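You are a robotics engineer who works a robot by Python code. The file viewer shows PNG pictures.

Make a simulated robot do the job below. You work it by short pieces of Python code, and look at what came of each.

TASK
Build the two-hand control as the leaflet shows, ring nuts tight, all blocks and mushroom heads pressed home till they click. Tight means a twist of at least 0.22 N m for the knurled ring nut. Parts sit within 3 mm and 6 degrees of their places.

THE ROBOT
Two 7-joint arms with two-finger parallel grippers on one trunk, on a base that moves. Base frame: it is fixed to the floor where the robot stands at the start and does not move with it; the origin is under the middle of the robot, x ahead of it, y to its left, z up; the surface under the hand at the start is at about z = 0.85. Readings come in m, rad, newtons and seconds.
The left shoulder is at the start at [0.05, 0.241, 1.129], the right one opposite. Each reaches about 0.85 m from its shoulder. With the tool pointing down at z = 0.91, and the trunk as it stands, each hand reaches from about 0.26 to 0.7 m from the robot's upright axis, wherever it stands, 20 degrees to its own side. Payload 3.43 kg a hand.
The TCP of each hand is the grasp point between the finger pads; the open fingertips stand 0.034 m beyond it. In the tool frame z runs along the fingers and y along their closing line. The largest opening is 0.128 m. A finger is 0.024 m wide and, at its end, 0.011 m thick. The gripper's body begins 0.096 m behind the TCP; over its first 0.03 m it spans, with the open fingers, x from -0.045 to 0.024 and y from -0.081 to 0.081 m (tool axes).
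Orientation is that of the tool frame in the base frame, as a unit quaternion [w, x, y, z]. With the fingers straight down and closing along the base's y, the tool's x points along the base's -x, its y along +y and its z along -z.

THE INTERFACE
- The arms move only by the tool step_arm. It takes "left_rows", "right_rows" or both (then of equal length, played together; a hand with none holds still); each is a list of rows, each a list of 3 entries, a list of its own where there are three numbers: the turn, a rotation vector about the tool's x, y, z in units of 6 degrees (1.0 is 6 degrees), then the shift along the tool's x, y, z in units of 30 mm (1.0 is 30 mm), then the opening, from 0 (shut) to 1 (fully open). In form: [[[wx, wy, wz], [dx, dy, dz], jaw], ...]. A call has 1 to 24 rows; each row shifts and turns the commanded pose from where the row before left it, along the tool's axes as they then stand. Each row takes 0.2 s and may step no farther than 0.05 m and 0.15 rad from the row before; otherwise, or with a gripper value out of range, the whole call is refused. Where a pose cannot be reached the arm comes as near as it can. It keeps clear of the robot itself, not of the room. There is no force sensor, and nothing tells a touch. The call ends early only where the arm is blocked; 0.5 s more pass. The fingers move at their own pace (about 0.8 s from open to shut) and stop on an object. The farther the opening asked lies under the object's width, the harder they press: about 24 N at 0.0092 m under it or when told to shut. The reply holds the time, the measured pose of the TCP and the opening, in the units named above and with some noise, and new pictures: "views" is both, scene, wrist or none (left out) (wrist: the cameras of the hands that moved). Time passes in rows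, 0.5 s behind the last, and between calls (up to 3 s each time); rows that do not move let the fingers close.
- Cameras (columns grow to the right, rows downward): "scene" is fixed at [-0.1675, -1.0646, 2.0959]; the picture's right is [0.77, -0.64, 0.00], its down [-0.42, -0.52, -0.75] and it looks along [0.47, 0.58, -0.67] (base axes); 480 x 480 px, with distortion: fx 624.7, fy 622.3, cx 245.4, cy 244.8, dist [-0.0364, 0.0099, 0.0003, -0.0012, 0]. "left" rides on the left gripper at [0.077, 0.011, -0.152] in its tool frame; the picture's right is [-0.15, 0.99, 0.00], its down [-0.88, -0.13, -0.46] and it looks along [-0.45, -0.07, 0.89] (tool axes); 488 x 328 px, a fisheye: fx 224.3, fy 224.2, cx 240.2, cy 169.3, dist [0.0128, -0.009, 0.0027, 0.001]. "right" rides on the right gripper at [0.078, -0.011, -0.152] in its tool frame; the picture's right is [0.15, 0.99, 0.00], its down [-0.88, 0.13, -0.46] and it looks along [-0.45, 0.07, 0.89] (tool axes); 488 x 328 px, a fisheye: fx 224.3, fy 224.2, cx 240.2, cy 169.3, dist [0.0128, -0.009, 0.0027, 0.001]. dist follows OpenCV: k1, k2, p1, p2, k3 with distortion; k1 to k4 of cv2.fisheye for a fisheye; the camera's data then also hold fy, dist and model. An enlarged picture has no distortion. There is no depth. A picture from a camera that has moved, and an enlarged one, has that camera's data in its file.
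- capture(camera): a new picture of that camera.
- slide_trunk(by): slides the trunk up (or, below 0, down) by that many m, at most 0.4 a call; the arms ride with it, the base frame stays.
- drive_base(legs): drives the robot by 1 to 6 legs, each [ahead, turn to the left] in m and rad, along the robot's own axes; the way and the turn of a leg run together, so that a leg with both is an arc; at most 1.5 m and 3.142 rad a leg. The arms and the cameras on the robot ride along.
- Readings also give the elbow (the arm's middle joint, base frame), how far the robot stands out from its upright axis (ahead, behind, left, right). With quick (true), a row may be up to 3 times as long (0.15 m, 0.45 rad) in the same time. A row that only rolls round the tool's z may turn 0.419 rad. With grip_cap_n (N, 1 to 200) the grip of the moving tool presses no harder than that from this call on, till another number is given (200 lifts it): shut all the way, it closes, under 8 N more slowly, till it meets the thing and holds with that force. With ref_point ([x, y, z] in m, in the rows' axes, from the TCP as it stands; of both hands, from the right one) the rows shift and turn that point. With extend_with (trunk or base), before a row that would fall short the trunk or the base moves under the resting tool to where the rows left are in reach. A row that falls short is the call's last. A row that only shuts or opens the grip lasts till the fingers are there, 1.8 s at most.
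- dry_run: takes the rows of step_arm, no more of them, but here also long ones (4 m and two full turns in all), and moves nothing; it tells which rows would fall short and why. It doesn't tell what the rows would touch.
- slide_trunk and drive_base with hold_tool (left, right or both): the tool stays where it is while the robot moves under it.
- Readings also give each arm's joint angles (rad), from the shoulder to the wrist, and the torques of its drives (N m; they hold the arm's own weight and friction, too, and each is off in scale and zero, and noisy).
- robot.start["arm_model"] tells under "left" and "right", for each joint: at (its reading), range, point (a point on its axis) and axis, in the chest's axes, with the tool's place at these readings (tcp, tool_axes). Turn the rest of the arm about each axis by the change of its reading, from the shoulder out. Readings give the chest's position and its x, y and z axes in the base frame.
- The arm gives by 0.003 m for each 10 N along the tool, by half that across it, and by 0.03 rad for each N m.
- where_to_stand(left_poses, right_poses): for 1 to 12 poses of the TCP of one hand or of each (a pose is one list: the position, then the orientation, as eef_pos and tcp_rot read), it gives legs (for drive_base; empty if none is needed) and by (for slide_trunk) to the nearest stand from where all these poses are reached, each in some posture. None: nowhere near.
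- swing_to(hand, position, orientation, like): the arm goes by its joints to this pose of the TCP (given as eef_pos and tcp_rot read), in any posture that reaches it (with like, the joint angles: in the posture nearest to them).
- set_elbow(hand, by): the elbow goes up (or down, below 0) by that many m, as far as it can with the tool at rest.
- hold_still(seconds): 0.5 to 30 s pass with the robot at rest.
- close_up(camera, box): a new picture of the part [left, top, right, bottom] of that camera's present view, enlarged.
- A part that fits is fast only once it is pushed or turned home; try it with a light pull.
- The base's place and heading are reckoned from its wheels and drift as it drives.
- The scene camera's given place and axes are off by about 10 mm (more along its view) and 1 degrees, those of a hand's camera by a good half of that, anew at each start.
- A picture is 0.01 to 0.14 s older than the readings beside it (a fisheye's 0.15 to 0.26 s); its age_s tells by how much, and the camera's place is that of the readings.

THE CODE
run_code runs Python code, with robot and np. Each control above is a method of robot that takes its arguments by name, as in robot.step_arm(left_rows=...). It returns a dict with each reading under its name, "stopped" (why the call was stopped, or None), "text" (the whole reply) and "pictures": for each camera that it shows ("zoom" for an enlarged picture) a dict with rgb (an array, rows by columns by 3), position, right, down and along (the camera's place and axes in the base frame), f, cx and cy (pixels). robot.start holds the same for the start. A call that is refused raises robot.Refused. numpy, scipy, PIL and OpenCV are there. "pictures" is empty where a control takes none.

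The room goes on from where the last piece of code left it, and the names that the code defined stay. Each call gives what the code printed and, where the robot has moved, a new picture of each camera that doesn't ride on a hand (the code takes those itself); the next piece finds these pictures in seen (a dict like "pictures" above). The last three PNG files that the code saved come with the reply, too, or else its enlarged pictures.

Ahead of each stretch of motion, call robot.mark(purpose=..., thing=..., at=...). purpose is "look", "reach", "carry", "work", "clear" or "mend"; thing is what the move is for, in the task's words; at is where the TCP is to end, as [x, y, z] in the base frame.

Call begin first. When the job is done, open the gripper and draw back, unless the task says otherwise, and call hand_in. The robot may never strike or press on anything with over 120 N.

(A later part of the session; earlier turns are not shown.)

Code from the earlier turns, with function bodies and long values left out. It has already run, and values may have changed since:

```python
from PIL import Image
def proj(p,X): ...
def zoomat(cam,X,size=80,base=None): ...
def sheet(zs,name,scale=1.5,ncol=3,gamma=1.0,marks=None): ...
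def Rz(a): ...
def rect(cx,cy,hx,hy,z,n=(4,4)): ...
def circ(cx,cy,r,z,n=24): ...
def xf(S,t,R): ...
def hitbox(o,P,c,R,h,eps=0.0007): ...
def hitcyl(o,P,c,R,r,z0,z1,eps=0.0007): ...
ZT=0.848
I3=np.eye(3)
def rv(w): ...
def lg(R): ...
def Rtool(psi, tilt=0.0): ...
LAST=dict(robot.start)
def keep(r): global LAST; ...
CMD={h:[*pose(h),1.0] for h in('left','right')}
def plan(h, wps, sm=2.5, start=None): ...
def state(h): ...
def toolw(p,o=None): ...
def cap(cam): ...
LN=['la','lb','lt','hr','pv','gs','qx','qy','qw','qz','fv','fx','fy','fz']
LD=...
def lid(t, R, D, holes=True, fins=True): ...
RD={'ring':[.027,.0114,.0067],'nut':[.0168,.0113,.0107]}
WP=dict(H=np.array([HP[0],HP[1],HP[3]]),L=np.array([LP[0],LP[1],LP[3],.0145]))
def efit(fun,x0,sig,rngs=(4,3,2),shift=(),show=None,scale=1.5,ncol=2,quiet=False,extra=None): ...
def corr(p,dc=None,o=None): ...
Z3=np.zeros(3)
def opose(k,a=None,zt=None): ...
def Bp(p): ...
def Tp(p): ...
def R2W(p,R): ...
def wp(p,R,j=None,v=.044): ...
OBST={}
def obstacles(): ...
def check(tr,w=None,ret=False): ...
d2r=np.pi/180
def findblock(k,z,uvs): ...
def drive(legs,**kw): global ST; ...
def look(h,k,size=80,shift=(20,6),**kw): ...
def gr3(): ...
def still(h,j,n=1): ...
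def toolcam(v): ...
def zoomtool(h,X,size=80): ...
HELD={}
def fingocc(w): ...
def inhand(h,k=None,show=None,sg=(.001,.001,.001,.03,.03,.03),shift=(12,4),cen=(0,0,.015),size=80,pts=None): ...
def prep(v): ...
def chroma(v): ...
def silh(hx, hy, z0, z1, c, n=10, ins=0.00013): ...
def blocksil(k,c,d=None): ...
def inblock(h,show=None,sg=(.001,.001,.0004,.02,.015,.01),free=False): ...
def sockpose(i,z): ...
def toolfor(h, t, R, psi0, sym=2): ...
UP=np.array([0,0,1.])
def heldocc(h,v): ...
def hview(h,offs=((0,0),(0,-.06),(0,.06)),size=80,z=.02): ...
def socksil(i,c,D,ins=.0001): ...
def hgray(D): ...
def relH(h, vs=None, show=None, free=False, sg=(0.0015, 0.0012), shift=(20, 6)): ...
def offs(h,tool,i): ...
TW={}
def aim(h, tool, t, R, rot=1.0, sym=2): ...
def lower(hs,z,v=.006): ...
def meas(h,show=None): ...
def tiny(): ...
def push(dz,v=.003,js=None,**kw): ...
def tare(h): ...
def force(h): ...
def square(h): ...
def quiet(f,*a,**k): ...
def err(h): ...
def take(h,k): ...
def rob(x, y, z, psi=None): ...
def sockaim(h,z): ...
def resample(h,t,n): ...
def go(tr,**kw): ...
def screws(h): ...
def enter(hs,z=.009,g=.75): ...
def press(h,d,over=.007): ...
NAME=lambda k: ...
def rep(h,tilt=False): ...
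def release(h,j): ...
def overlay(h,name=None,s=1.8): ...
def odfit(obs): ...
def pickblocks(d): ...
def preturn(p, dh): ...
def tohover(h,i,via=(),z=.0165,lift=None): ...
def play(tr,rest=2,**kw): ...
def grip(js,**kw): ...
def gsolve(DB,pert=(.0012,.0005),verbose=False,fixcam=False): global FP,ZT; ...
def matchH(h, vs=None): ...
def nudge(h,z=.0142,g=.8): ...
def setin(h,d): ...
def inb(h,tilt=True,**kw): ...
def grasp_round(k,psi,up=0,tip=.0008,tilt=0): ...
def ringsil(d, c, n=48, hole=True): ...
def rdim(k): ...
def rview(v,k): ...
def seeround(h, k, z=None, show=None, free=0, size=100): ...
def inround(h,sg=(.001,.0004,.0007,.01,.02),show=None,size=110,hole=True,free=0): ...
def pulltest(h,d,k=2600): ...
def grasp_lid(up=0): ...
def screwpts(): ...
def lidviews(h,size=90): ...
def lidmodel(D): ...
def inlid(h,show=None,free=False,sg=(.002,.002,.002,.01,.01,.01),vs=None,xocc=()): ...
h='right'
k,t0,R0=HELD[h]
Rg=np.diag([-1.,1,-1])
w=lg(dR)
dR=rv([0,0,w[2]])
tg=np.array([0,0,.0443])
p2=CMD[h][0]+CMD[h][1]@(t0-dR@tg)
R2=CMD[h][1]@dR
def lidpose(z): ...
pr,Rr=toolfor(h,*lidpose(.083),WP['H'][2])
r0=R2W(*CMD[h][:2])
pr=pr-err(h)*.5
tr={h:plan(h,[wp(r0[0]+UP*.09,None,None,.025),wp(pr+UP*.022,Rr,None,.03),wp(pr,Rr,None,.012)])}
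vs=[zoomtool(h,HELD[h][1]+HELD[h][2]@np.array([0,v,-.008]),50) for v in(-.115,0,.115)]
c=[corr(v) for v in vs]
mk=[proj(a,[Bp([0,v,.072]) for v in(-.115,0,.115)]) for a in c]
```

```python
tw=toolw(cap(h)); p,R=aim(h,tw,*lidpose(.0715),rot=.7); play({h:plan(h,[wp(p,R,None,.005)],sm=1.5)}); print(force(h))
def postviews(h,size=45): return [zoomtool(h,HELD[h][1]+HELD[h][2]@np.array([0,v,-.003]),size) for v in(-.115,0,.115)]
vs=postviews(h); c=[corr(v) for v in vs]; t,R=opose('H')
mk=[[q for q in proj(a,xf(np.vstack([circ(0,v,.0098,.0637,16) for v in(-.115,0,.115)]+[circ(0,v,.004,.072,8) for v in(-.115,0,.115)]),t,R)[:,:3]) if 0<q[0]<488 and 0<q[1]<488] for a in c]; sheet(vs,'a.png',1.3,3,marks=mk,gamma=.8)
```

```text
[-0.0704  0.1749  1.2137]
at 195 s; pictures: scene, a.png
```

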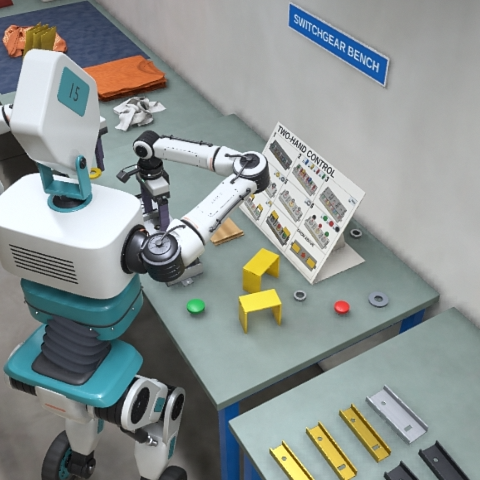

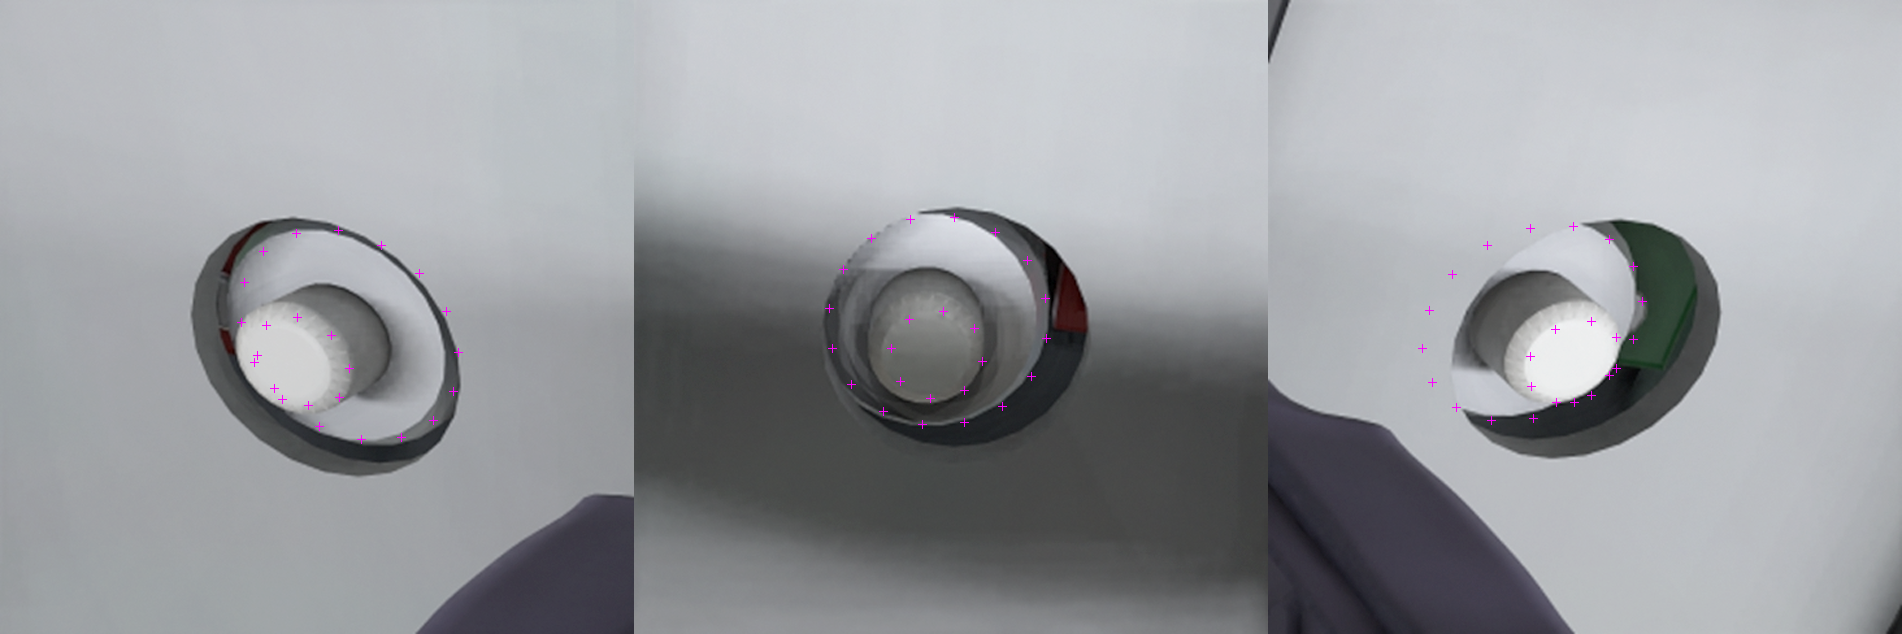

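```python
def occluded(o,P,occ):
    m=np.zeros(len(P),bool)
    for k in occ: m|=k(o,P) if callable(k) else (hitbox if k[0]=='b' else hitcyl)(o,P,*k[1:])
    return m
def plate(t,R,zs,holes,r,outer=None):
    # hides what lies behind a flat part, but for its holes
    def f(o,P):
        o2=(o-t)@R; P2=(P-t)@R; m=np.zeros(len(P),bool)
        for z in zs:
            s=(z-o2[2])/(P2[:,2]-o2[2]); Q=o2+(P2-o2)*s[:,None]; d=np.min([np.hypot(Q[:,0]-a,Q[:,1]-b) for a,b in holes],0)
            m|=(s<1)&(d>r)&(outer(Q) if outer else True)
        return m
    return f
def toolfit(vs,S,occ,sg=(.0015,.0015),shift=(20,6),show=None,par=None,ncol=3,scale=1.2):
    # corrected world pose of the tool from world samples S; occluders that ride with the tool are given by occ(x-corrected tool)
    tw,Rw=toolw(vs[0]); piv=tw+Rw[:,2]*.04
    def tool(x): Q=rv(x[:3]); return piv+Q@(tw-piv)+x[3:6],Q@Rw
    def cam(v,x):
        c=corr(v); Q=rv(x[:3]); c['position']=piv+Q@(c['position']-piv)+x[3:6]
        for k in('right','down','along'): c[k]=Q@c[k]
        return c
    par=[] if par is None else list(par)
    x=efit(lambda x:[(v,cam(v,x),S(x[6:]) if callable(S) else S,occ(*tool(x))) for v in vs],np.zeros(6+len(par)),[sg[0]]*3+[sg[1]]*3+par,shift=shift,show=show,ncol=ncol,scale=scale)
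    print('tool fix',(x*1e3).round(2),'sd',(efit.sd*1e3).round(2)); toolfit.x=x; return tool(x)
def postocc(vs_=(-.115,0,.115)):
    t,R=opose('H'); return [('c',t+R@[0,v,0],R,.0058,0,.0722) for v in vs_]
def relposts(h,show=None):
    vs=postviews(h); t,R=opose('H'); k,t0,R0=HELD[h]; S=xf(np.vstack([circ(0,v,.0098,.0637,48) for v in(-.115,0,.115)]),t,R); po=postocc()
    TW[h]=toolfit(vs,S,lambda tt,Rt:po+[plate(tt+Rt@t0,Rt@R0,(0,-.004),[(0,-.115),(0,0),(0,.115)],.0111)],sg=(.002,.0015),shift=(12,4),show=show)
    tt,Rt=TW[h]; d=Tp(tt+Rt@t0); w=lg(R.T@Rt@R0); print('lid at mm',(d*1e3).round(2),'rot',(w*1e3).round(1),'F',force(h).round(1)); return d,w
relposts(h,'a.png');
```

```text
fit 34:0.28/100% 25:0.35/92% 15:0.27/93%
tool fix [ 0.08 -0.18 -2.7   0.41  1.01 -0.34] sd [0.8  1.93 0.32 0.03 0.05 0.06]
lid at mm [-0.89  2.51 70.01] rot [-2.9 -0.8 -0.9] F [-0.1  0.2  1.2]
at 195 s; pictures: a.png
```

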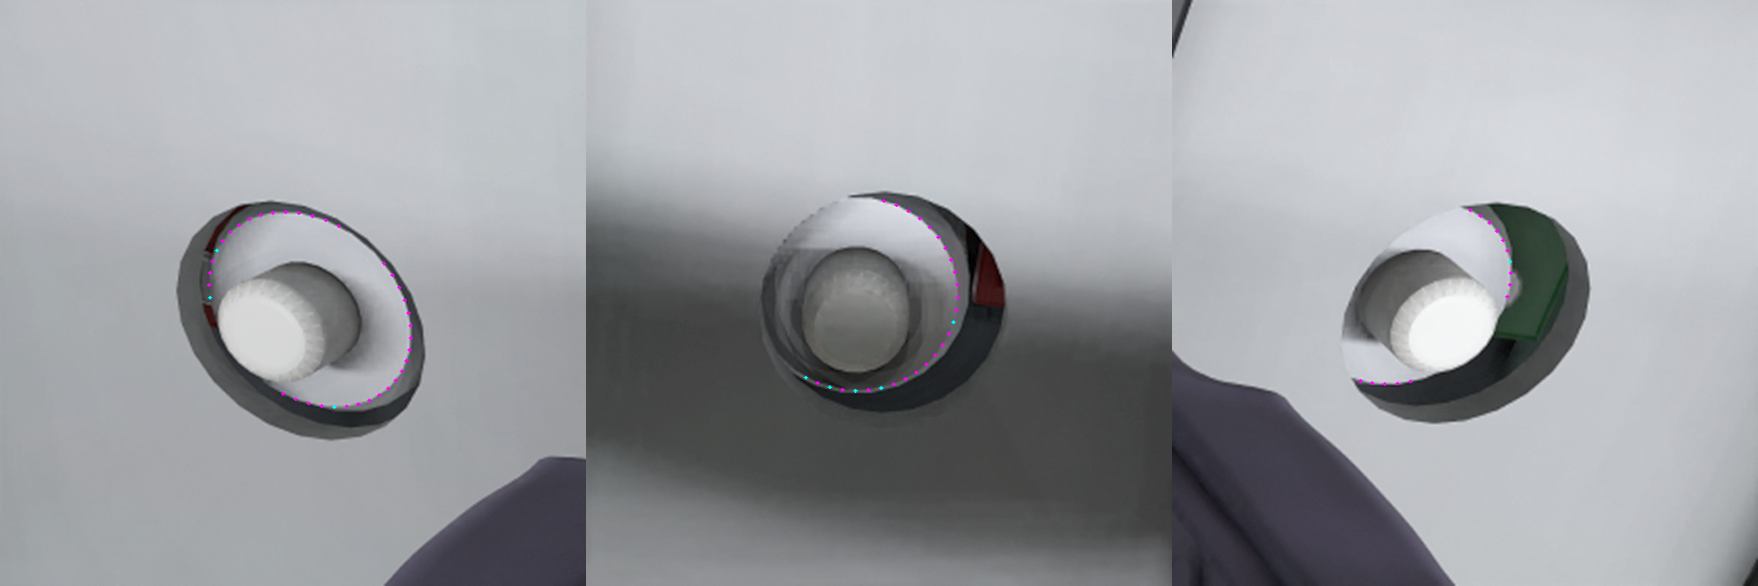

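```python
def shiftto(h,t,R,g=.75,rot=(.5,.5,.7),v=.002,first=None,sym=2):
    p,Rn=aim(h,TW[h],t,R,rot=rot,sym=sym); c=R2W(*CMD[h][:2])[0]; d=p-c; d[:2]*=g
    w=[wp(c+d,Rn,None,v)] if first is None else [wp(c+[d[0],d[1],-first],Rn,None,.0015),wp(c+d,Rn,None,v)]
    return plan(h,w,sm=1)
play({h:shiftto(h,*lidpose(.0695))}); d,w=relposts(h)
if np.hypot(*d[:2])<.0012:
    play({h:shiftto(h,*lidpose(.063),g=.7,first=.0005)}); d,w=relposts(h,'a.png')
else: tiny()
```

```text
fit 17:0.42/94% 28:0.48/92% 16:0.18/100%
tool fix [ 0.67 -0.13 -1.06  0.58  1.76  0.51] sd [0.8  1.97 0.35 0.04 0.04 0.07]
lid at mm [ 0.6   0.68 70.22] rot [-2.4 -2.6 -0.8] F [ 0.1 -0.   1. ]
fit 3:1.63/33% 10:0.64/90% 21:0.35/95%
tool fix [-0.99 -0.07  7.03  0.05 -0.33  3.01] sd [1.4  1.97 0.7  0.08 0.1  0.11]
lid at mm [-0.58 -2.18 67.77] rot [0.7 4.8 8.5] F [-0.   0.6  0.9]
at 198 s; pictures: scene, a.png
```

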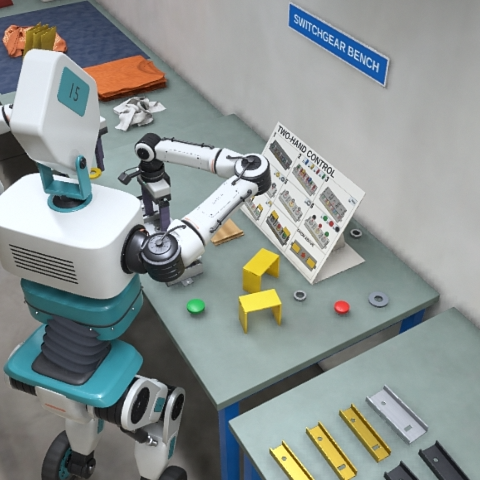

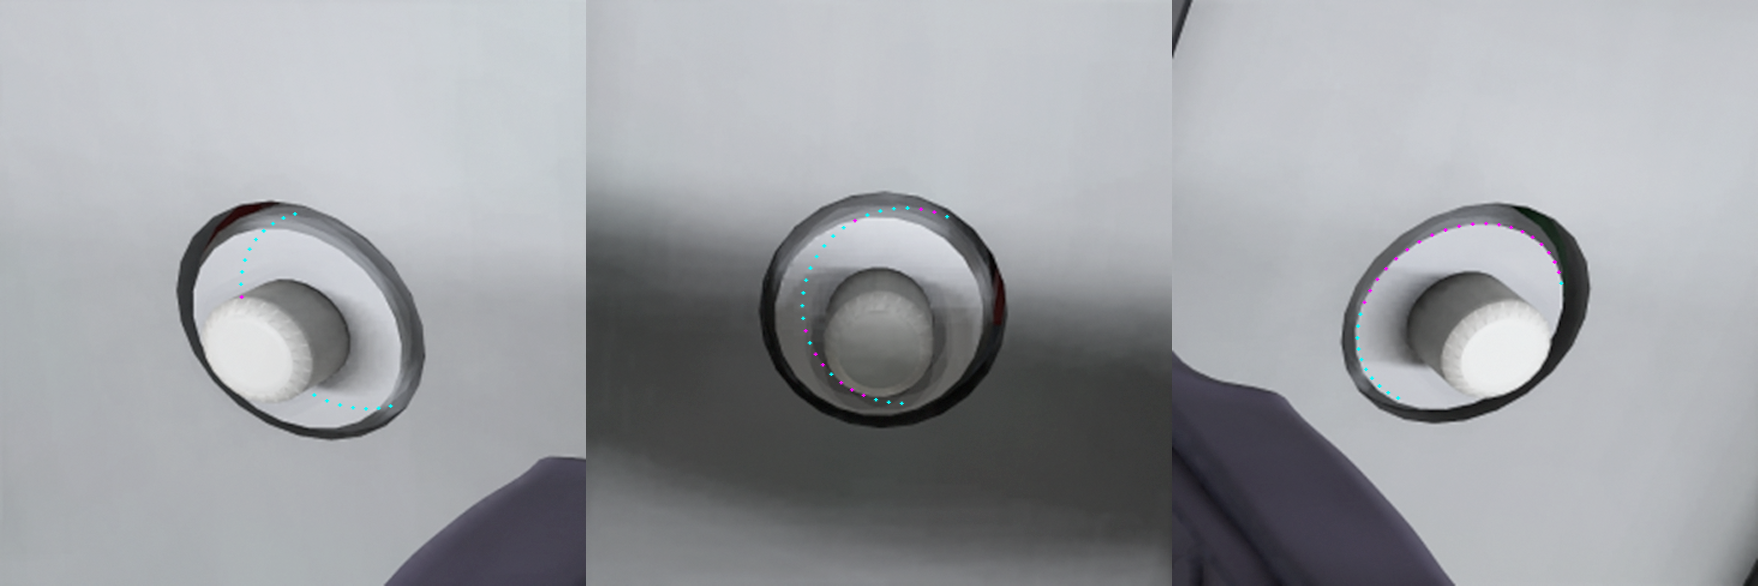

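```python
def lidz():
    t,R=toolw(cap(h)); return Tp(t+R@HELD[h][1])*1e3
print(lidz()); push({h:-.017},v=.004); print(lidz(),force(h))
if force(h)[2]<6:
    push({h:-(lidz()[2]/1e3-.0436)-.003},v=.002); print(lidz(),force(h))
sheet([zoomtool(h,[0,0,.04],230),zoomat('scene',Bp([0,-.17,.03]),40),zoomat('left',Bp([0,.16,.03]),70)],'a.png',1.2,3)
```

```text
[-0.6832 -1.859  64.7607]
[ 0.0749 -1.4457 46.5865] [0.0539 0.5303 0.4183]
[-1.4189 -1.3914 43.5311] [ 0.4257 -1.0429  9.9325]
at 201 s; pictures: scene, a.png
```

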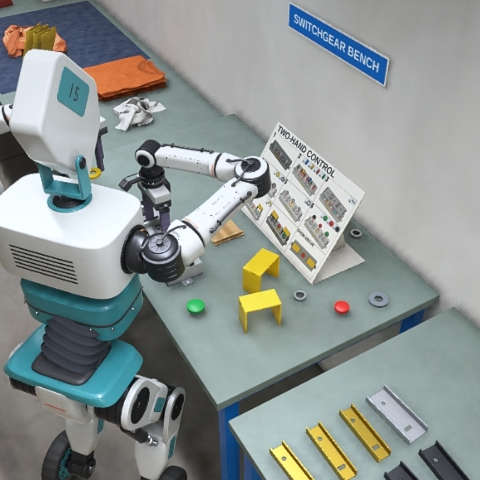

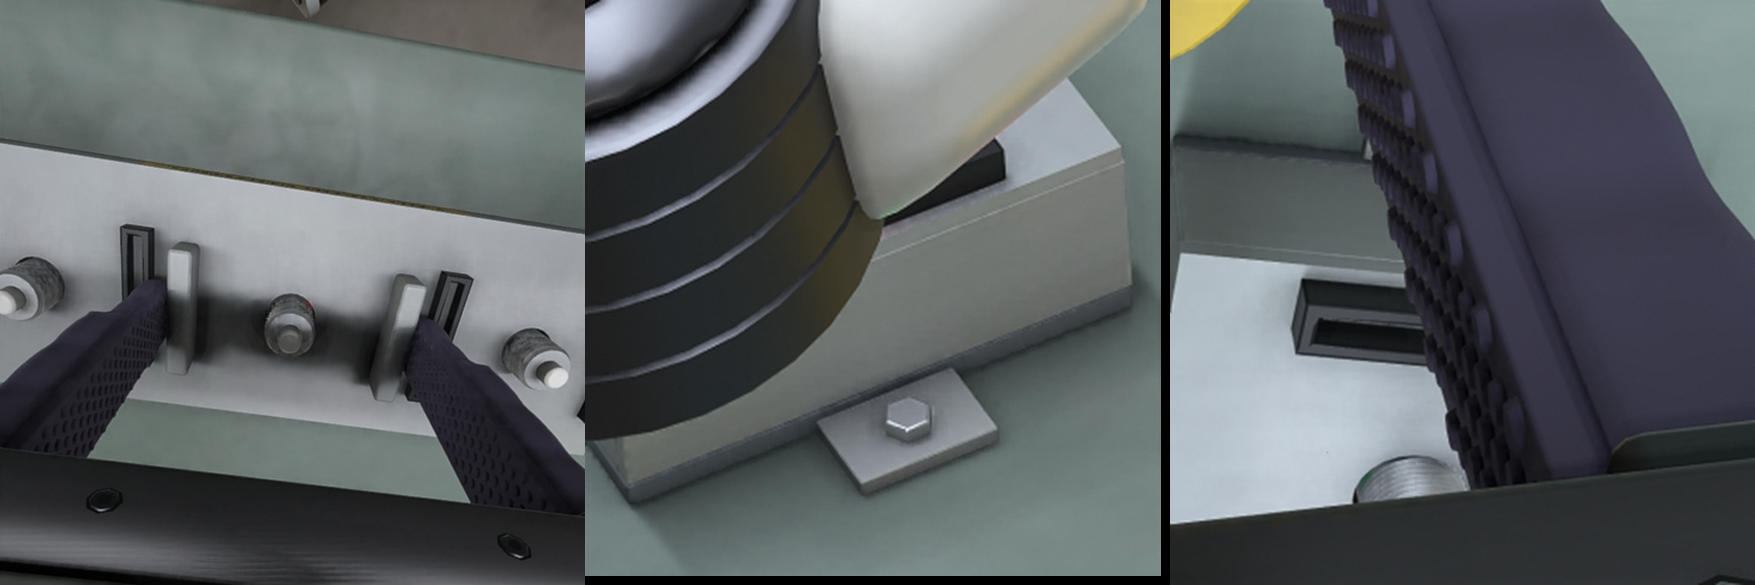

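```python
push({h:.003},v=.003)
vs=[zoomtool(h,HELD[h][1]+HELD[h][2]@np.array([0,v,.02]),45) for v in(-.115,0,.115)]; t,R=opose('H'); inlid(h,sg=(.001,.001,.001,.005,.01,.005),xocc=[('c',HELD[h][1]+HELD[h][2]@np.array([0,v,0]),HELD[h][2],.0125,0,.03) for v in(-.115,0,.115)])
S=xf(np.vstack([circ(0,v,.0098,.0637,48) for v in(-.115,0,.115)]),t,R); po=postocc(); tt,Rt=toolfit(vs,S,lambda a,b:po,sg=(.002,.002),shift=(25,6))
k,t0,R0=HELD[h]; LOFF=Tp(tt+Rt@t0); LYAW=lg(R.T@Rt@R0); print(LOFF*1e3,LYAW*1e3)
robot.mark(purpose='clear',thing='lid',at=(CMD[h][0]+UP*.08).tolist()); grip({h:.93}); HELD[h]=None
OBST['lid']=(Bp([0,0,.022]),Rz(WP['H'][2]),np.array([.055,.17,.022]))
def postpose(v,z): return Bp([0,v,z]),Rz(WP['H'][2])
def toolround(h,t,psi):
    # tool pose that holds the round part upright at t, the camera heading psi (bench frame)
    k,t0,R0=HELD[h]; Rt=Rtool(WP['H'][2]+psi*d2r); u=Rt@R0[:,2]; a=np.cross(u,UP); Rt=rv(a/max(np.linalg.norm(a),1e-9)*np.arctan2(np.linalg.norm(a),u[2]))@Rt; return t-Rt@t0,Rt
inround('left'); pl,Rl=toolround('left',Bp([0,0,.078]),-90); pl=pl-err('left')*.5
pr,Rr=grasp_round('gring2',65,.035); r0=R2W(*CMD['right'][:2])
tr={'right':plan('right',[wp(r0[0]+UP*.07,None,None,.035),wp(Bp([.16,-.33,.16]),Rtool(WP['H'][2]+35*d2r),.7),wp(Bp([.33,-.48,.15]),Rr,.6),wp(pr+UP*.02,Rr,.6),wp(pr,Rr,.6,.03)]),
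    'left':still('left',0,5)+plan('left',[wp(pl+UP*.035,Rl),wp(pl,Rl,None,.015)])}
check(tr); tiny()
```

```text
fit 63:0.20/96% 32:0.52/84% 2:0.56/50% 42:0.27/95% 66:0.23/100%
lid in hand mm [ 0.28 -0.19 43.76] change [ 0.02 -0.03 -0.01 -0.12 -0.47 -0.  ] sd [0.03 0.04 0.04 0.42 1.56 0.28]
fit 38:0.51/76% 44:0.50/77% 37:0.34/94%
tool fix [ 0.59 -0.16 -1.03  0.73  1.26 -0.34] sd [0.66 1.9  0.28 0.04 0.03 0.04]
[-0.8281 -0.0422 43.2039] [0.0475 0.7287 0.0864]
fit 93:0.16/91%
left yring in hand mm [ 0.38 -0.07 35.18] change [ -0.2    0.08   0.3    2.05 -15.75   0.     0.     0.  ] up [ 0.0046 -0.001  -1.    ] w 0.0527
rows 22 near: {'left housing': '0.034@16', 'left lid': '0.030@16', 'right housing': '0.014@0', 'right guard1': '0.034@12', 'right lid': '0.010@0'}
right ik err 0.0000 q end [ 1.68  1.45 -1.61  0.95  1.54 -1.64 -0.95] q7 range -0.95 2.24
left ik err 0.0000 q end [ 1.75  0.08 -1.53  1.7   1.75 -1.6  -0.62] q7 range -1.04 -0.62
every row is in reach
at 203 s; pictures: scene, t.png
```

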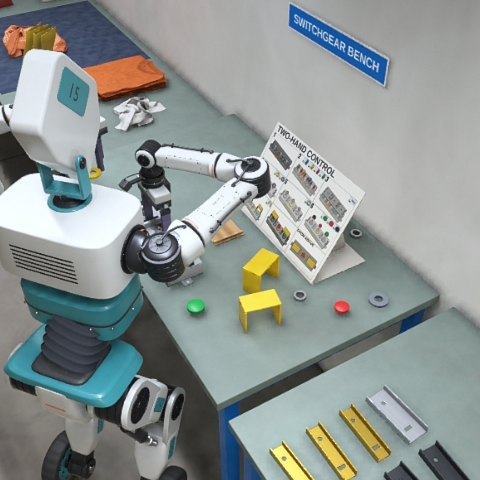

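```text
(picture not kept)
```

```python
robot.mark(purpose='carry',thing='yellow ring',at=pl.tolist())
go(tr); tare('left'); state('left'); state('right')
LOFF[2]=.0436; PLACED={}
def lidworld():
    t,R=opose('H'); return t+R@LOFF,R
def scenery():
    t,R=opose('H'); tl,Rl=lidworld(); S,occ=lid(tl,Rl,LD,holes=False); S=np.vstack([S,xf(rect(0,0,LD['la'],LD['lb'],0,(16,60)),tl,Rl)])
    occ=occ+postocc()+[('c',t+R@[0,v,0],R,.0098,0,.0637) for v in(-.115,0,.115)]+[('c',t+R@[0,v,0],R,.011,0,.0624) for v in(-.115,0,.115)]
    P=[circ(0,v,.0098,.0637,48) for v in(-.115,0,.115) if PLACED.get((v,'head')) is None]
    for (v,kind),z in PLACED.items():
        if kind in('ring','nut'): occ.append(('c',t+R@[0,v,0],R,RD[kind][0]+.0012,z,z+RD[kind][2]+.0005))
        if kind=='head': occ.append(('c',t+R@[0,v,0],R,.025,.063,.09))
        if kind=='guard': occ.append(('b',t+R@[0,v,.086],R,(.029,.05,.043)))
    return np.vstack([S]+[xf(a,t,R) for a in P]),occ
def heldmask(h,tt,Rt,w):
    o=[('b',tt+Rt@a[1],Rt,np.array(a[3])+.0008) for a in fingocc(w)]
    if HELD.get(h):
        k,t0,R0=HELD[h]
        if 'ring' in k or 'nut' in k:
            ro,ri,hh=rdim(k); o.append(plate(tt+Rt@t0,Rt@R0,(0,hh),[(0,0)],ri-.0006,lambda Q:np.hypot(Q[:,0],Q[:,1])<ro+.0008))
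        else: o+=heldshape(k,tt+Rt@t0,Rt@R0)
    return o
def relP(h,v,show=None,shift=(16,6),sg=(.0015,.0015)):
    b=cap(h); vs=[zoomat(h,Bp([0,v,.064]),70,b)]+[zoomat(h,Bp([0,np.clip(v+a,-.15,.15),.05]),100,b) for a in(-.06,.06)]; S,occ=scenery()
    TW[h]=toolfit(vs,S,lambda tt,Rt:occ+heldmask(h,tt,Rt,vs[0]['w']),sg=sg,shift=shift,show=show)
    if HELD.get(h):
        k,t0,R0=HELD[h]; tt,Rt=TW[h]; d=Tp(tt+Rt@t0)-[0,v,0]; print(h,k,'vs post mm',(d*1e3).round(2),'up',((Rt@R0)[:,2]@Rz(WP['H'][2])*1e3).round(0)[:2],'F',force(h).round(1)); return d
inround('left'); d=relP('left',0,'a.png')
zr=look('right','gring2',100); tg=seeround('right','gring2',zr)
```

```text
left p [0.5361 0.1733 0.9648] err mm [ 0.93 -0.57  1.05] rot mrad [-3.3 -3.1  2. ] w 0.0527 q [ 1.74  0.09 -1.53  1.72  1.75 -1.6  -0.61] tau [12.27  0.61  6.34 -0.81 -0.03 -0.08 -0.06]
right p [ 0.857  -0.3948  0.9235] err mm [0.01 1.22 2.79] rot mrad [ 1.9  2.8 -3.2] w 0.0768 q [ 1.62  1.44 -1.53  0.95  1.52 -1.65 -0.95] tau [ 8.13  0.6   5.04  1.15 -0.1   0.14  0.04]
fit 89:0.38/92%
left yring in hand mm [ 0.3  -0.03 35.13] change [ -0.08   0.04  -0.05  -3.21 -14.23   0.     0.     0.  ] up [ 0.0188 -0.0042 -0.9998] w 0.0527
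fit 7:0.69/71% 75:0.20/93% 58:0.14/94%
tool fix [-1.21  0.12 -0.74 -2.08  0.16 -0.34] sd [1.17 1.3  0.55 0.06 0.06 0.13]
left yring vs post mm [-0.58 -0.72 78.42] up [-7. 18.] F [0. 0. 0.]
right gring2 fit 54:0.35/94%
fit 71:0.42/92%
gring2 seen at [ 0.85  0.46 -0.89  0.    0.    0.  ]
at 208 s; pictures: scene, a.png
```

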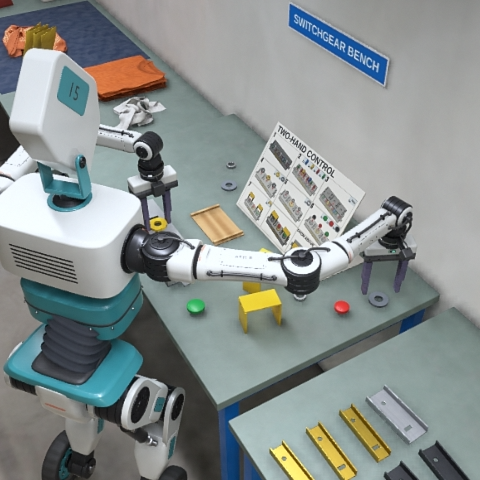

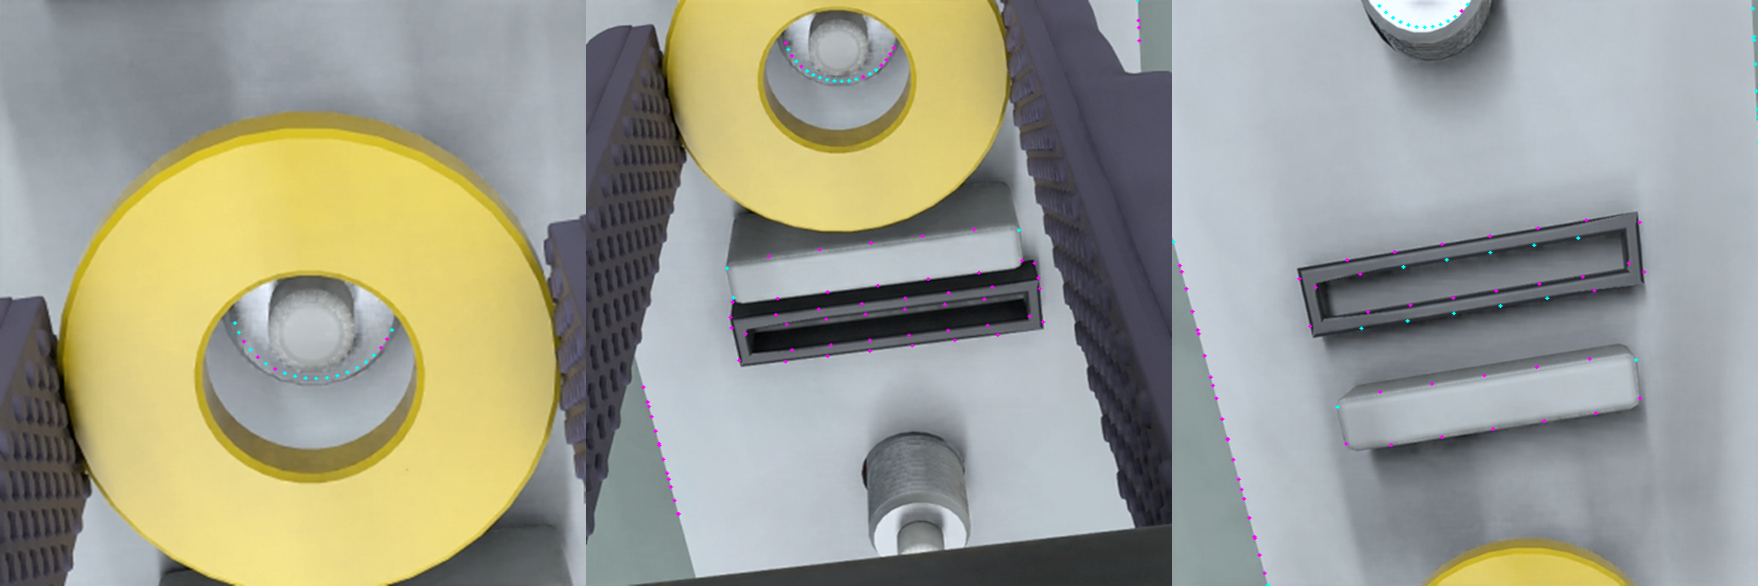

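```python
def scenery(off=None):
    t,R=opose('H'); tl=t+R@(LOFF if off is None else off); S,occ=lid(tl,R,LD,holes=False); S=np.vstack([S,xf(rect(0,0,LD['la'],LD['lb'],0,(16,60)),tl,R)])
    occ=occ+postocc()+[('c',t+R@[0,v,0],R,.0096,0,.0635) for v in(-.115,0,.115)]+[('c',t+R@[0,v,0],R,.0106,0,.062) for v in(-.115,0,.115)]
    P=[circ(0,v,r,z,48) for v in(-.115,0,.115) for r,z in((.0098,.0637),(PR,.0626)) if PLACED.get((v,'head')) is None]
    for (v,kind),z in PLACED.items():
        if kind in('ring','nut'): occ.append(('c',t+R@[0,v,0],R,RD[kind][0]+.0012,z,z+RD[kind][2]+.0005))
        if kind=='head': occ.append(('c',t+R@[0,v,0],R,.025,.063,.09))
        if kind=='guard': occ.append(('b',t+R@[0,v,.086],R,(.029,.05,.043)))
    return np.vstack([S]+[xf(a,t,R) for a in P]),occ
PR=.0108; h='left'; b=cap(h); vs=[zoomat(h,Bp([0,0,.064]),70,b)]+[zoomat(h,Bp([0,a,.05]),100,b) for a in(-.075,.06)]+[zoomat(h,Bp([0,.115,.06]),80,b)]
best=None; occ=scenery()[1]
for dv in(0,.0006):
    o0=LOFF+[0,dv,0]
    T_=toolfit(vs,lambda y:scenery(o0+y)[0],lambda tt,Rt:occ+heldmask(h,tt,Rt,vs[0]['w']),par=[.0005,.0005,.0003],shift=(16,6),show='a.png',ncol=4,scale=.95); print((o0+toolfit.x[6:])*1e3)
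```

```text
fit 42:0.48/92% 91:0.19/95% 88:0.21/87% 133:0.27/91%
tool fix [-0.51  0.36 -1.2  -1.52  0.64 -0.13  0.43  0.62  0.14] sd [0.96 1.33 0.33 0.04 0.03 0.08 0.06 0.04 0.13]
[-0.3965  0.5735 43.7351]
fit 42:0.49/92% 91:0.19/95% 88:0.21/87% 133:0.27/92%
tool fix [-0.5   0.36 -1.2  -1.52  0.64 -0.13  0.43  0.02  0.14] sd [0.97 1.33 0.33 0.04 0.03 0.08 0.06 0.04 0.13]
[-0.3953  0.5802 43.7393]
at 208 s; pictures: a.png
```

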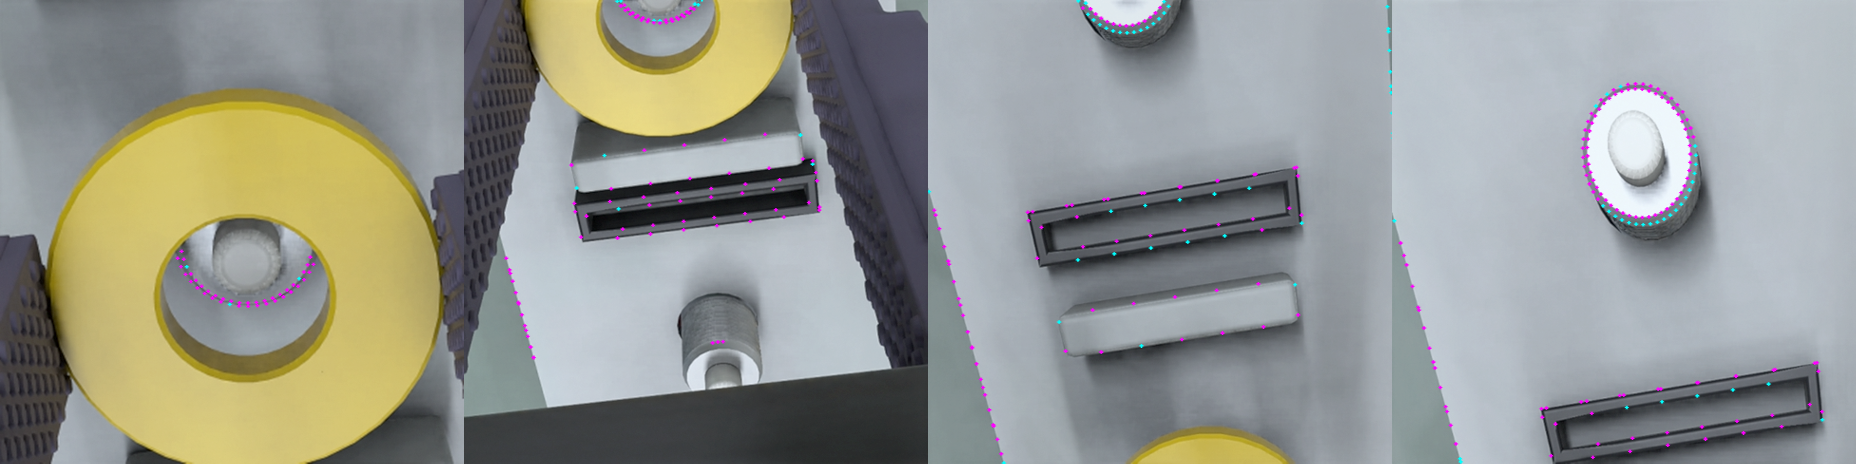

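```python
LOFF=o0+toolfit.x[6:]
HELD0={}
_inround=inround
def inround(h,**kw):
    if h in HELD0 and HELD0[h][0]==HELD[h][0]: HELD[h]=[HELD0[h][0],HELD[h][1],HELD0[h][2]]
    kw.setdefault('sg',(.001,.0004,.0004,.004,.01)); return _inround(h,**kw)
HELD0['left']=['yring',HELD['left'][1],np.diag([-1.,1,-1])]; inround('left'); d=relP('left',0)
def roundto(h,v,z,g=.75,vel=.003,first=None,tiltfix=.0):
    k,t0,R0=HELD[h]; tt,Rt=TW[h]; c=R2W(*CMD[h][:2]); d=Bp([0,v,z])-(tt+Rt@t0); d[:2]*=g
    w=[wp(c[0]+d,None,None,vel)] if first is None else [wp(c[0]+[d[0],d[1],-first],None,None,.0015),wp(c[0]+d,None,None,vel)]
    return plan(h,w,sm=1)
def downround(h,t,tip=.0008,j=.55):
    # the tool straight over the part seen at t, its tips 'tip' above the bench
    tw,Rw=toolw(cap(h)); c=R2W(*CMD[h][:2]); tz=.5*(t[2]+ZT); tgt=np.array([t[0],t[1],tz+tip])-Rw[:,2]*.034; downround.p=tgt
    return plan(h,[wp(c[0]+tgt-tw,None,j,.011)])
tare('right')
play({'left':roundto('left',0,.0662),'right':downround('right',tg,.0012)}); d=relP('left',0)
tg=seeround('right','gring2'); print('tips',(toolw(cap('right'))[0]-tg)*1e3-[0,0,34],(toolw(cap('right'))[0][2]-ZT)*1e3-34,force('right'))
sheet([zoomtool('left',HELD['left'][1],50),zoomtool('right',[0,0,.034],110)],'a.png',1,2)
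```

```text
fit 89:0.36/91%
left yring in hand mm [ 0.38  0.01 34.95] change [ 0.08  0.04 -0.18 -0.12 -7.63  0.    0.    0.  ] up [ 0.0076 -0.0001 -1.    ] w 0.0527
fit 41:0.52/92% 108:0.18/96% 73:0.23/91%
tool fix [-0.51  0.44 -1.09 -1.53  0.63 -0.17] sd [0.95 1.13 0.45 0.04 0.04 0.08]
left yring vs post mm [-0.07 -0.08 78.77] up [-2.  6.] F [0. 0. 0.]
fit 41:0.41/97% 101:0.24/98% 62:0.39/83%
tool fix [-2.01  0.71 -0.3  -1.8   0.08  0.11] sd [0.99 1.11 0.56 0.03 0.04 0.09]
left yring vs post mm [ 0.28 -0.41 66.04] up [-2.  9.] F [-0.  -0.2 -0.7]
fit 68:0.36/91%
gring2 seen at [ 0.81  0.91 -0.51  0.    0.    0.  ]
tips [ 0.4397 -1.0683  0.4506] -0.06212659192547676 [0.7976 0.5804 0.4371]
at 210 s; pictures: scene, a.png
```

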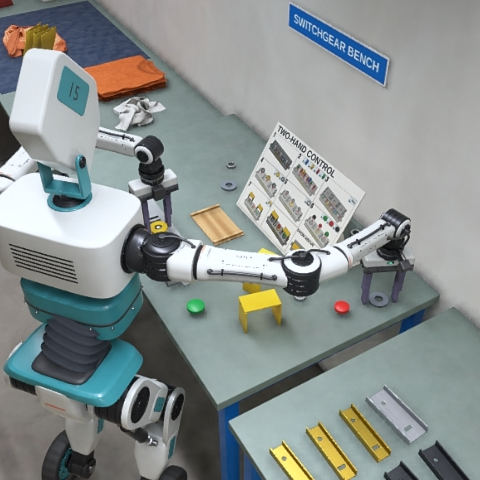

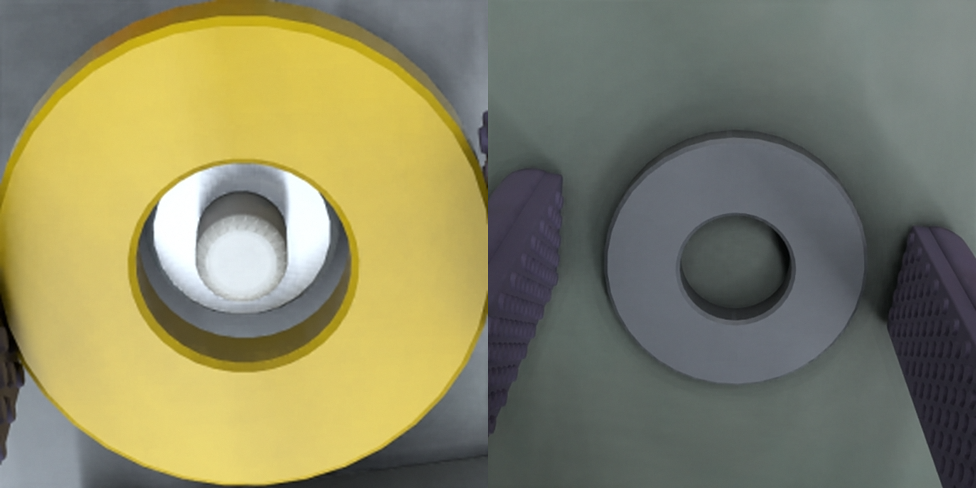

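```python
robot.mark(purpose='reach',thing='grey ring',at=downround.p.tolist()); grip({'right':0},grip_cap_n=200)
robot.mark(purpose='carry',thing='yellow ring',at=Bp([0,0,.0787]).tolist())
play({'left':roundto('left',0,.058,g=.5,first=.001)}); F=force('left'); print(F)
def partz(h):
    t,R=toolw(cap(h)); return Tp(t+R@HELD[h][1])*1e3
print(partz('left'))
if F[2]<4:
    push({'left':-(partz('left')[2]/1e3-.0437)-.0015},v=.004); print(partz('left'),force('left'))
take('right','gring2'); HELD0['right']=['gring2',HELD['right'][1],np.diag([-1.,1,-1])]; print(HELD['right'][1]); inround('right'); inround('left')
sheet([zoomtool('left',HELD['left'][1],110),zoomtool('right',[0,0,.034],110),zoomat('scene',Bp([0,0,.05]),40)],'a.png',1,3)
```

```text
[-0.534  -1.2559  0.1469]
[ 0.6145  0.9716 56.0707]
[-0.4015 -0.3647 44.1246] [-0.2977 -0.9132  2.4532]
[0.0004 0.001  0.0339]
fit 86:0.26/93%
right gring2 in hand mm [-0.85 -0.21 34.16] change [-1.22 -1.24  0.22 -0.49  9.17  0.    0.    0.  ] up [-0.0092 -0.0005 -1.    ] w 0.0524
fit 75:0.26/92%
left yring in hand mm [ 0.39 -0.02 35.06] change [ 0.01 -0.03  0.12  0.53 -2.48  0.    0.    0.  ] up [ 0.0025  0.0005 -1.    ] w 0.0527
at 214 s; pictures: scene, a.png
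```

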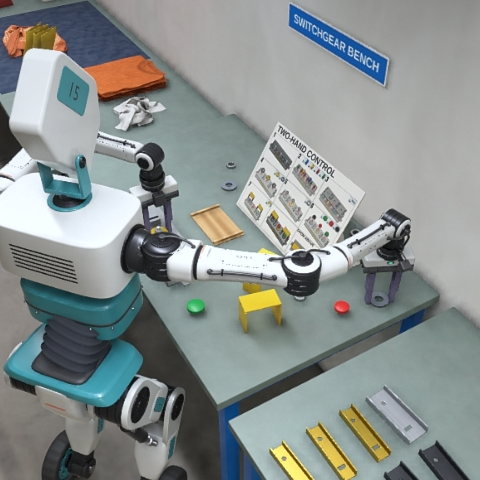

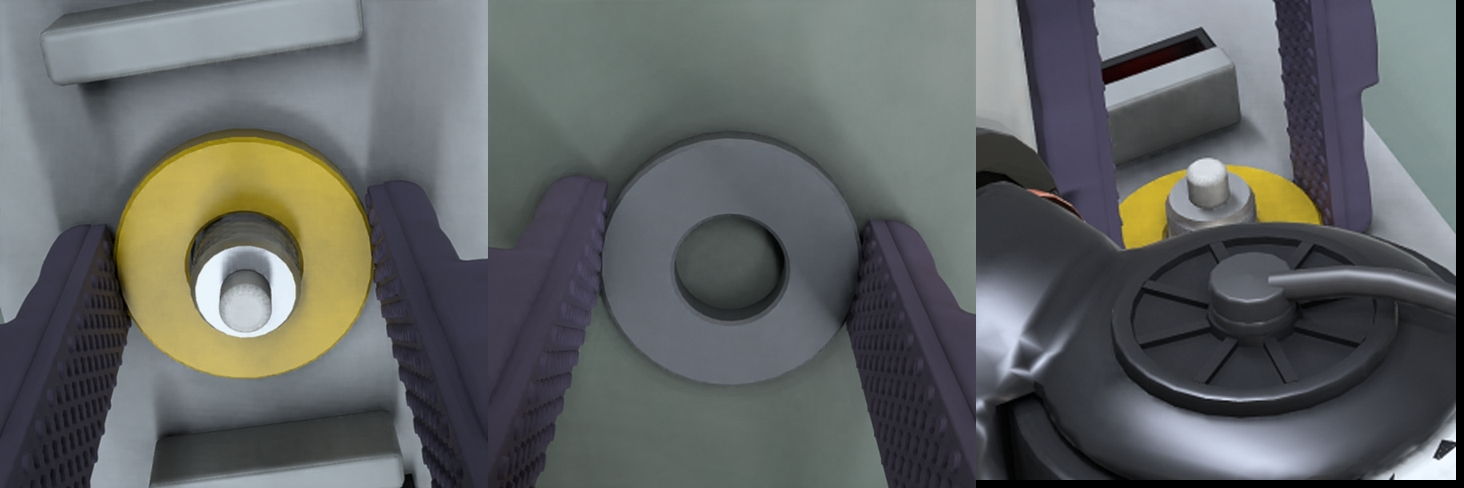

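```python
robot.mark(purpose='clear',thing='yellow ring',at=(CMD['left'][0]+UP*.06).tolist()); grip({'left':.5}); HELD['left']=None; PLACED[(0,'ring')]=.0437
l0=R2W(*CMD['left'][:2]); r0=R2W(*CMD['right'][:2]); dh=-42*d2r
pr,Rr=toolround('right',Bp([0,-.115,.078]),90); pr=pr-err('right')*.5
tr={'left':plan('left',[wp(l0[0]+UP*.075,None,None,.035),wp(preturn(Bp([.16,.14,.16]),dh),Rtool(WP['H'][2]-75*d2r-dh),.6)]),
    'right':plan('right',[wp(r0[0]+UP*.05,None,None,.025),wp(Bp([.3,-.44,.155]),Rr),wp(Bp([.05,-.17,.155]),Rr),wp(pr+UP*.025,Rr),wp(pr,Rr,None,.015)])}
check(tr); tiny()
```

```text
rows 20 near: {'left housing': '0.007@0', 'left lid': '0.003@0', 'right housing': '0.032@19', 'right guard1': '0.031@11', 'right lid': '0.028@19'}
left ik err 0.0000 q end [ 1.81  1.08 -1.52  1.7   1.72 -1.81 -0.62] q7 range -0.62 -0.5
right ik err 0.0000 q end [ 1.74  0.78 -1.46  2.4   1.81 -1.63  0.75] q7 range -0.96 0.75
every row is in reach
at 215 s; pictures: scene, t.png
```

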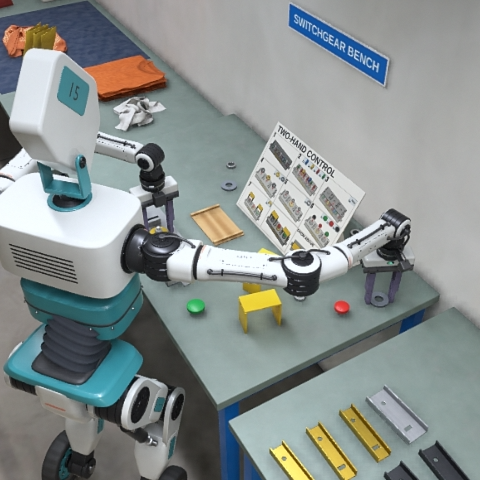

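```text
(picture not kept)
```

```python
robot.mark(purpose='carry',thing='grey ring',at=pr.tolist())
go(tr); h='right'; tare(h); inround(h); d=relP(h,-.115)
if np.hypot(*d[:2])<.0045:
    play({h:roundto(h,-.115,.0662)}); d=relP(h,-.115,'a.png')
```

```text
fit 92:0.13/98%
right gring2 in hand mm [-1.08 -0.19 33.92] change [-0.23  0.02 -0.24 -0.03 -2.06  0.    0.    0.  ] up [ 0.0021 -0.     -1.    ] w 0.0524
fit 52:0.41/82% 87:0.22/90% 91:0.22/98%
tool fix [-0.08 -0.19 -1.36 -0.22  0.74  0.38] sd [1.14 1.26 0.67 0.03 0.05 0.13]
right gring2 vs post mm [ 0.53 -0.46 77.9 ] up [-4. -7.] F [0. 0. 0.]
fit 55:0.43/83% 68:0.25/86% 93:0.19/100%
tool fix [ 0.43  0.17 -1.07 -0.82  0.37 -0.81] sd [1.1  1.25 0.75 0.03 0.05 0.12]
right gring2 vs post mm [-1.39  0.25 67.  ] up [-1. -8.] F [-0.2 -0.1  1.2]
at 221 s; pictures: scene, a.png
```

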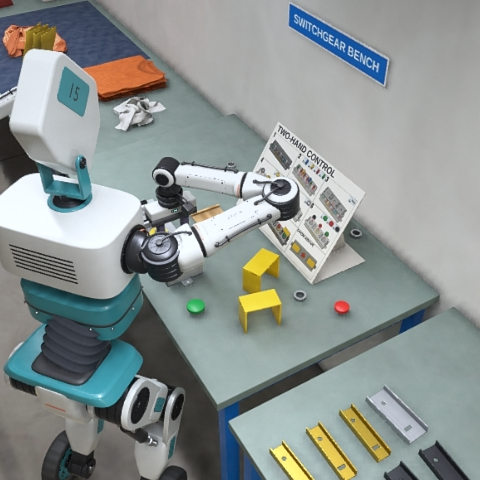

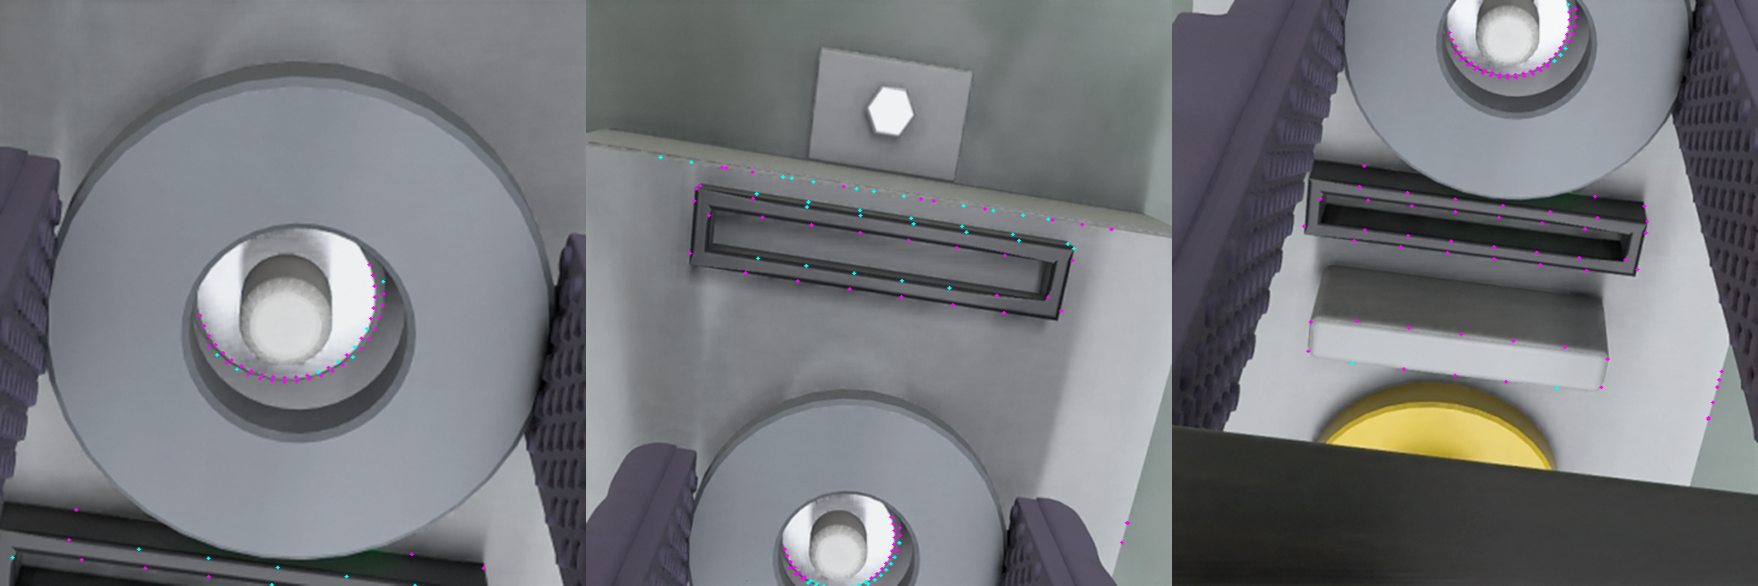

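```python
def slidedown(h,v,zend=.0437):
    play({h:roundto(h,v,.058,g=.7,first=.0012)}); F=force(h); z=partz(h); print(F,z)
    if F[2]<4:
        push({h:-(z[2]/1e3-zend)-.0012},v=.004); print(partz(h),force(h)); return True
slidedown(h,-.115); inround(h)
sheet([zoomtool(h,HELD[h][1],110),zoomat('scene',Bp([0,-.115,.05]),40)],'a.png',1,2)
```

```text
[ 0.5943 -0.1127 -0.0214] [  -0.77   -114.9205   57.2273]
[   0.8438 -115.226    45.4111] [-0.4932  0.4246  3.2842]
fit 73:0.15/91%
right gring2 in hand mm [-1.03 -0.2  33.69] change [ 0.05 -0.01 -0.23 -0.03 -2.23  0.    0.    0.  ] up [ 0.0022 -0.     -1.    ] w 0.0524
at 224 s; pictures: scene, a.png
```

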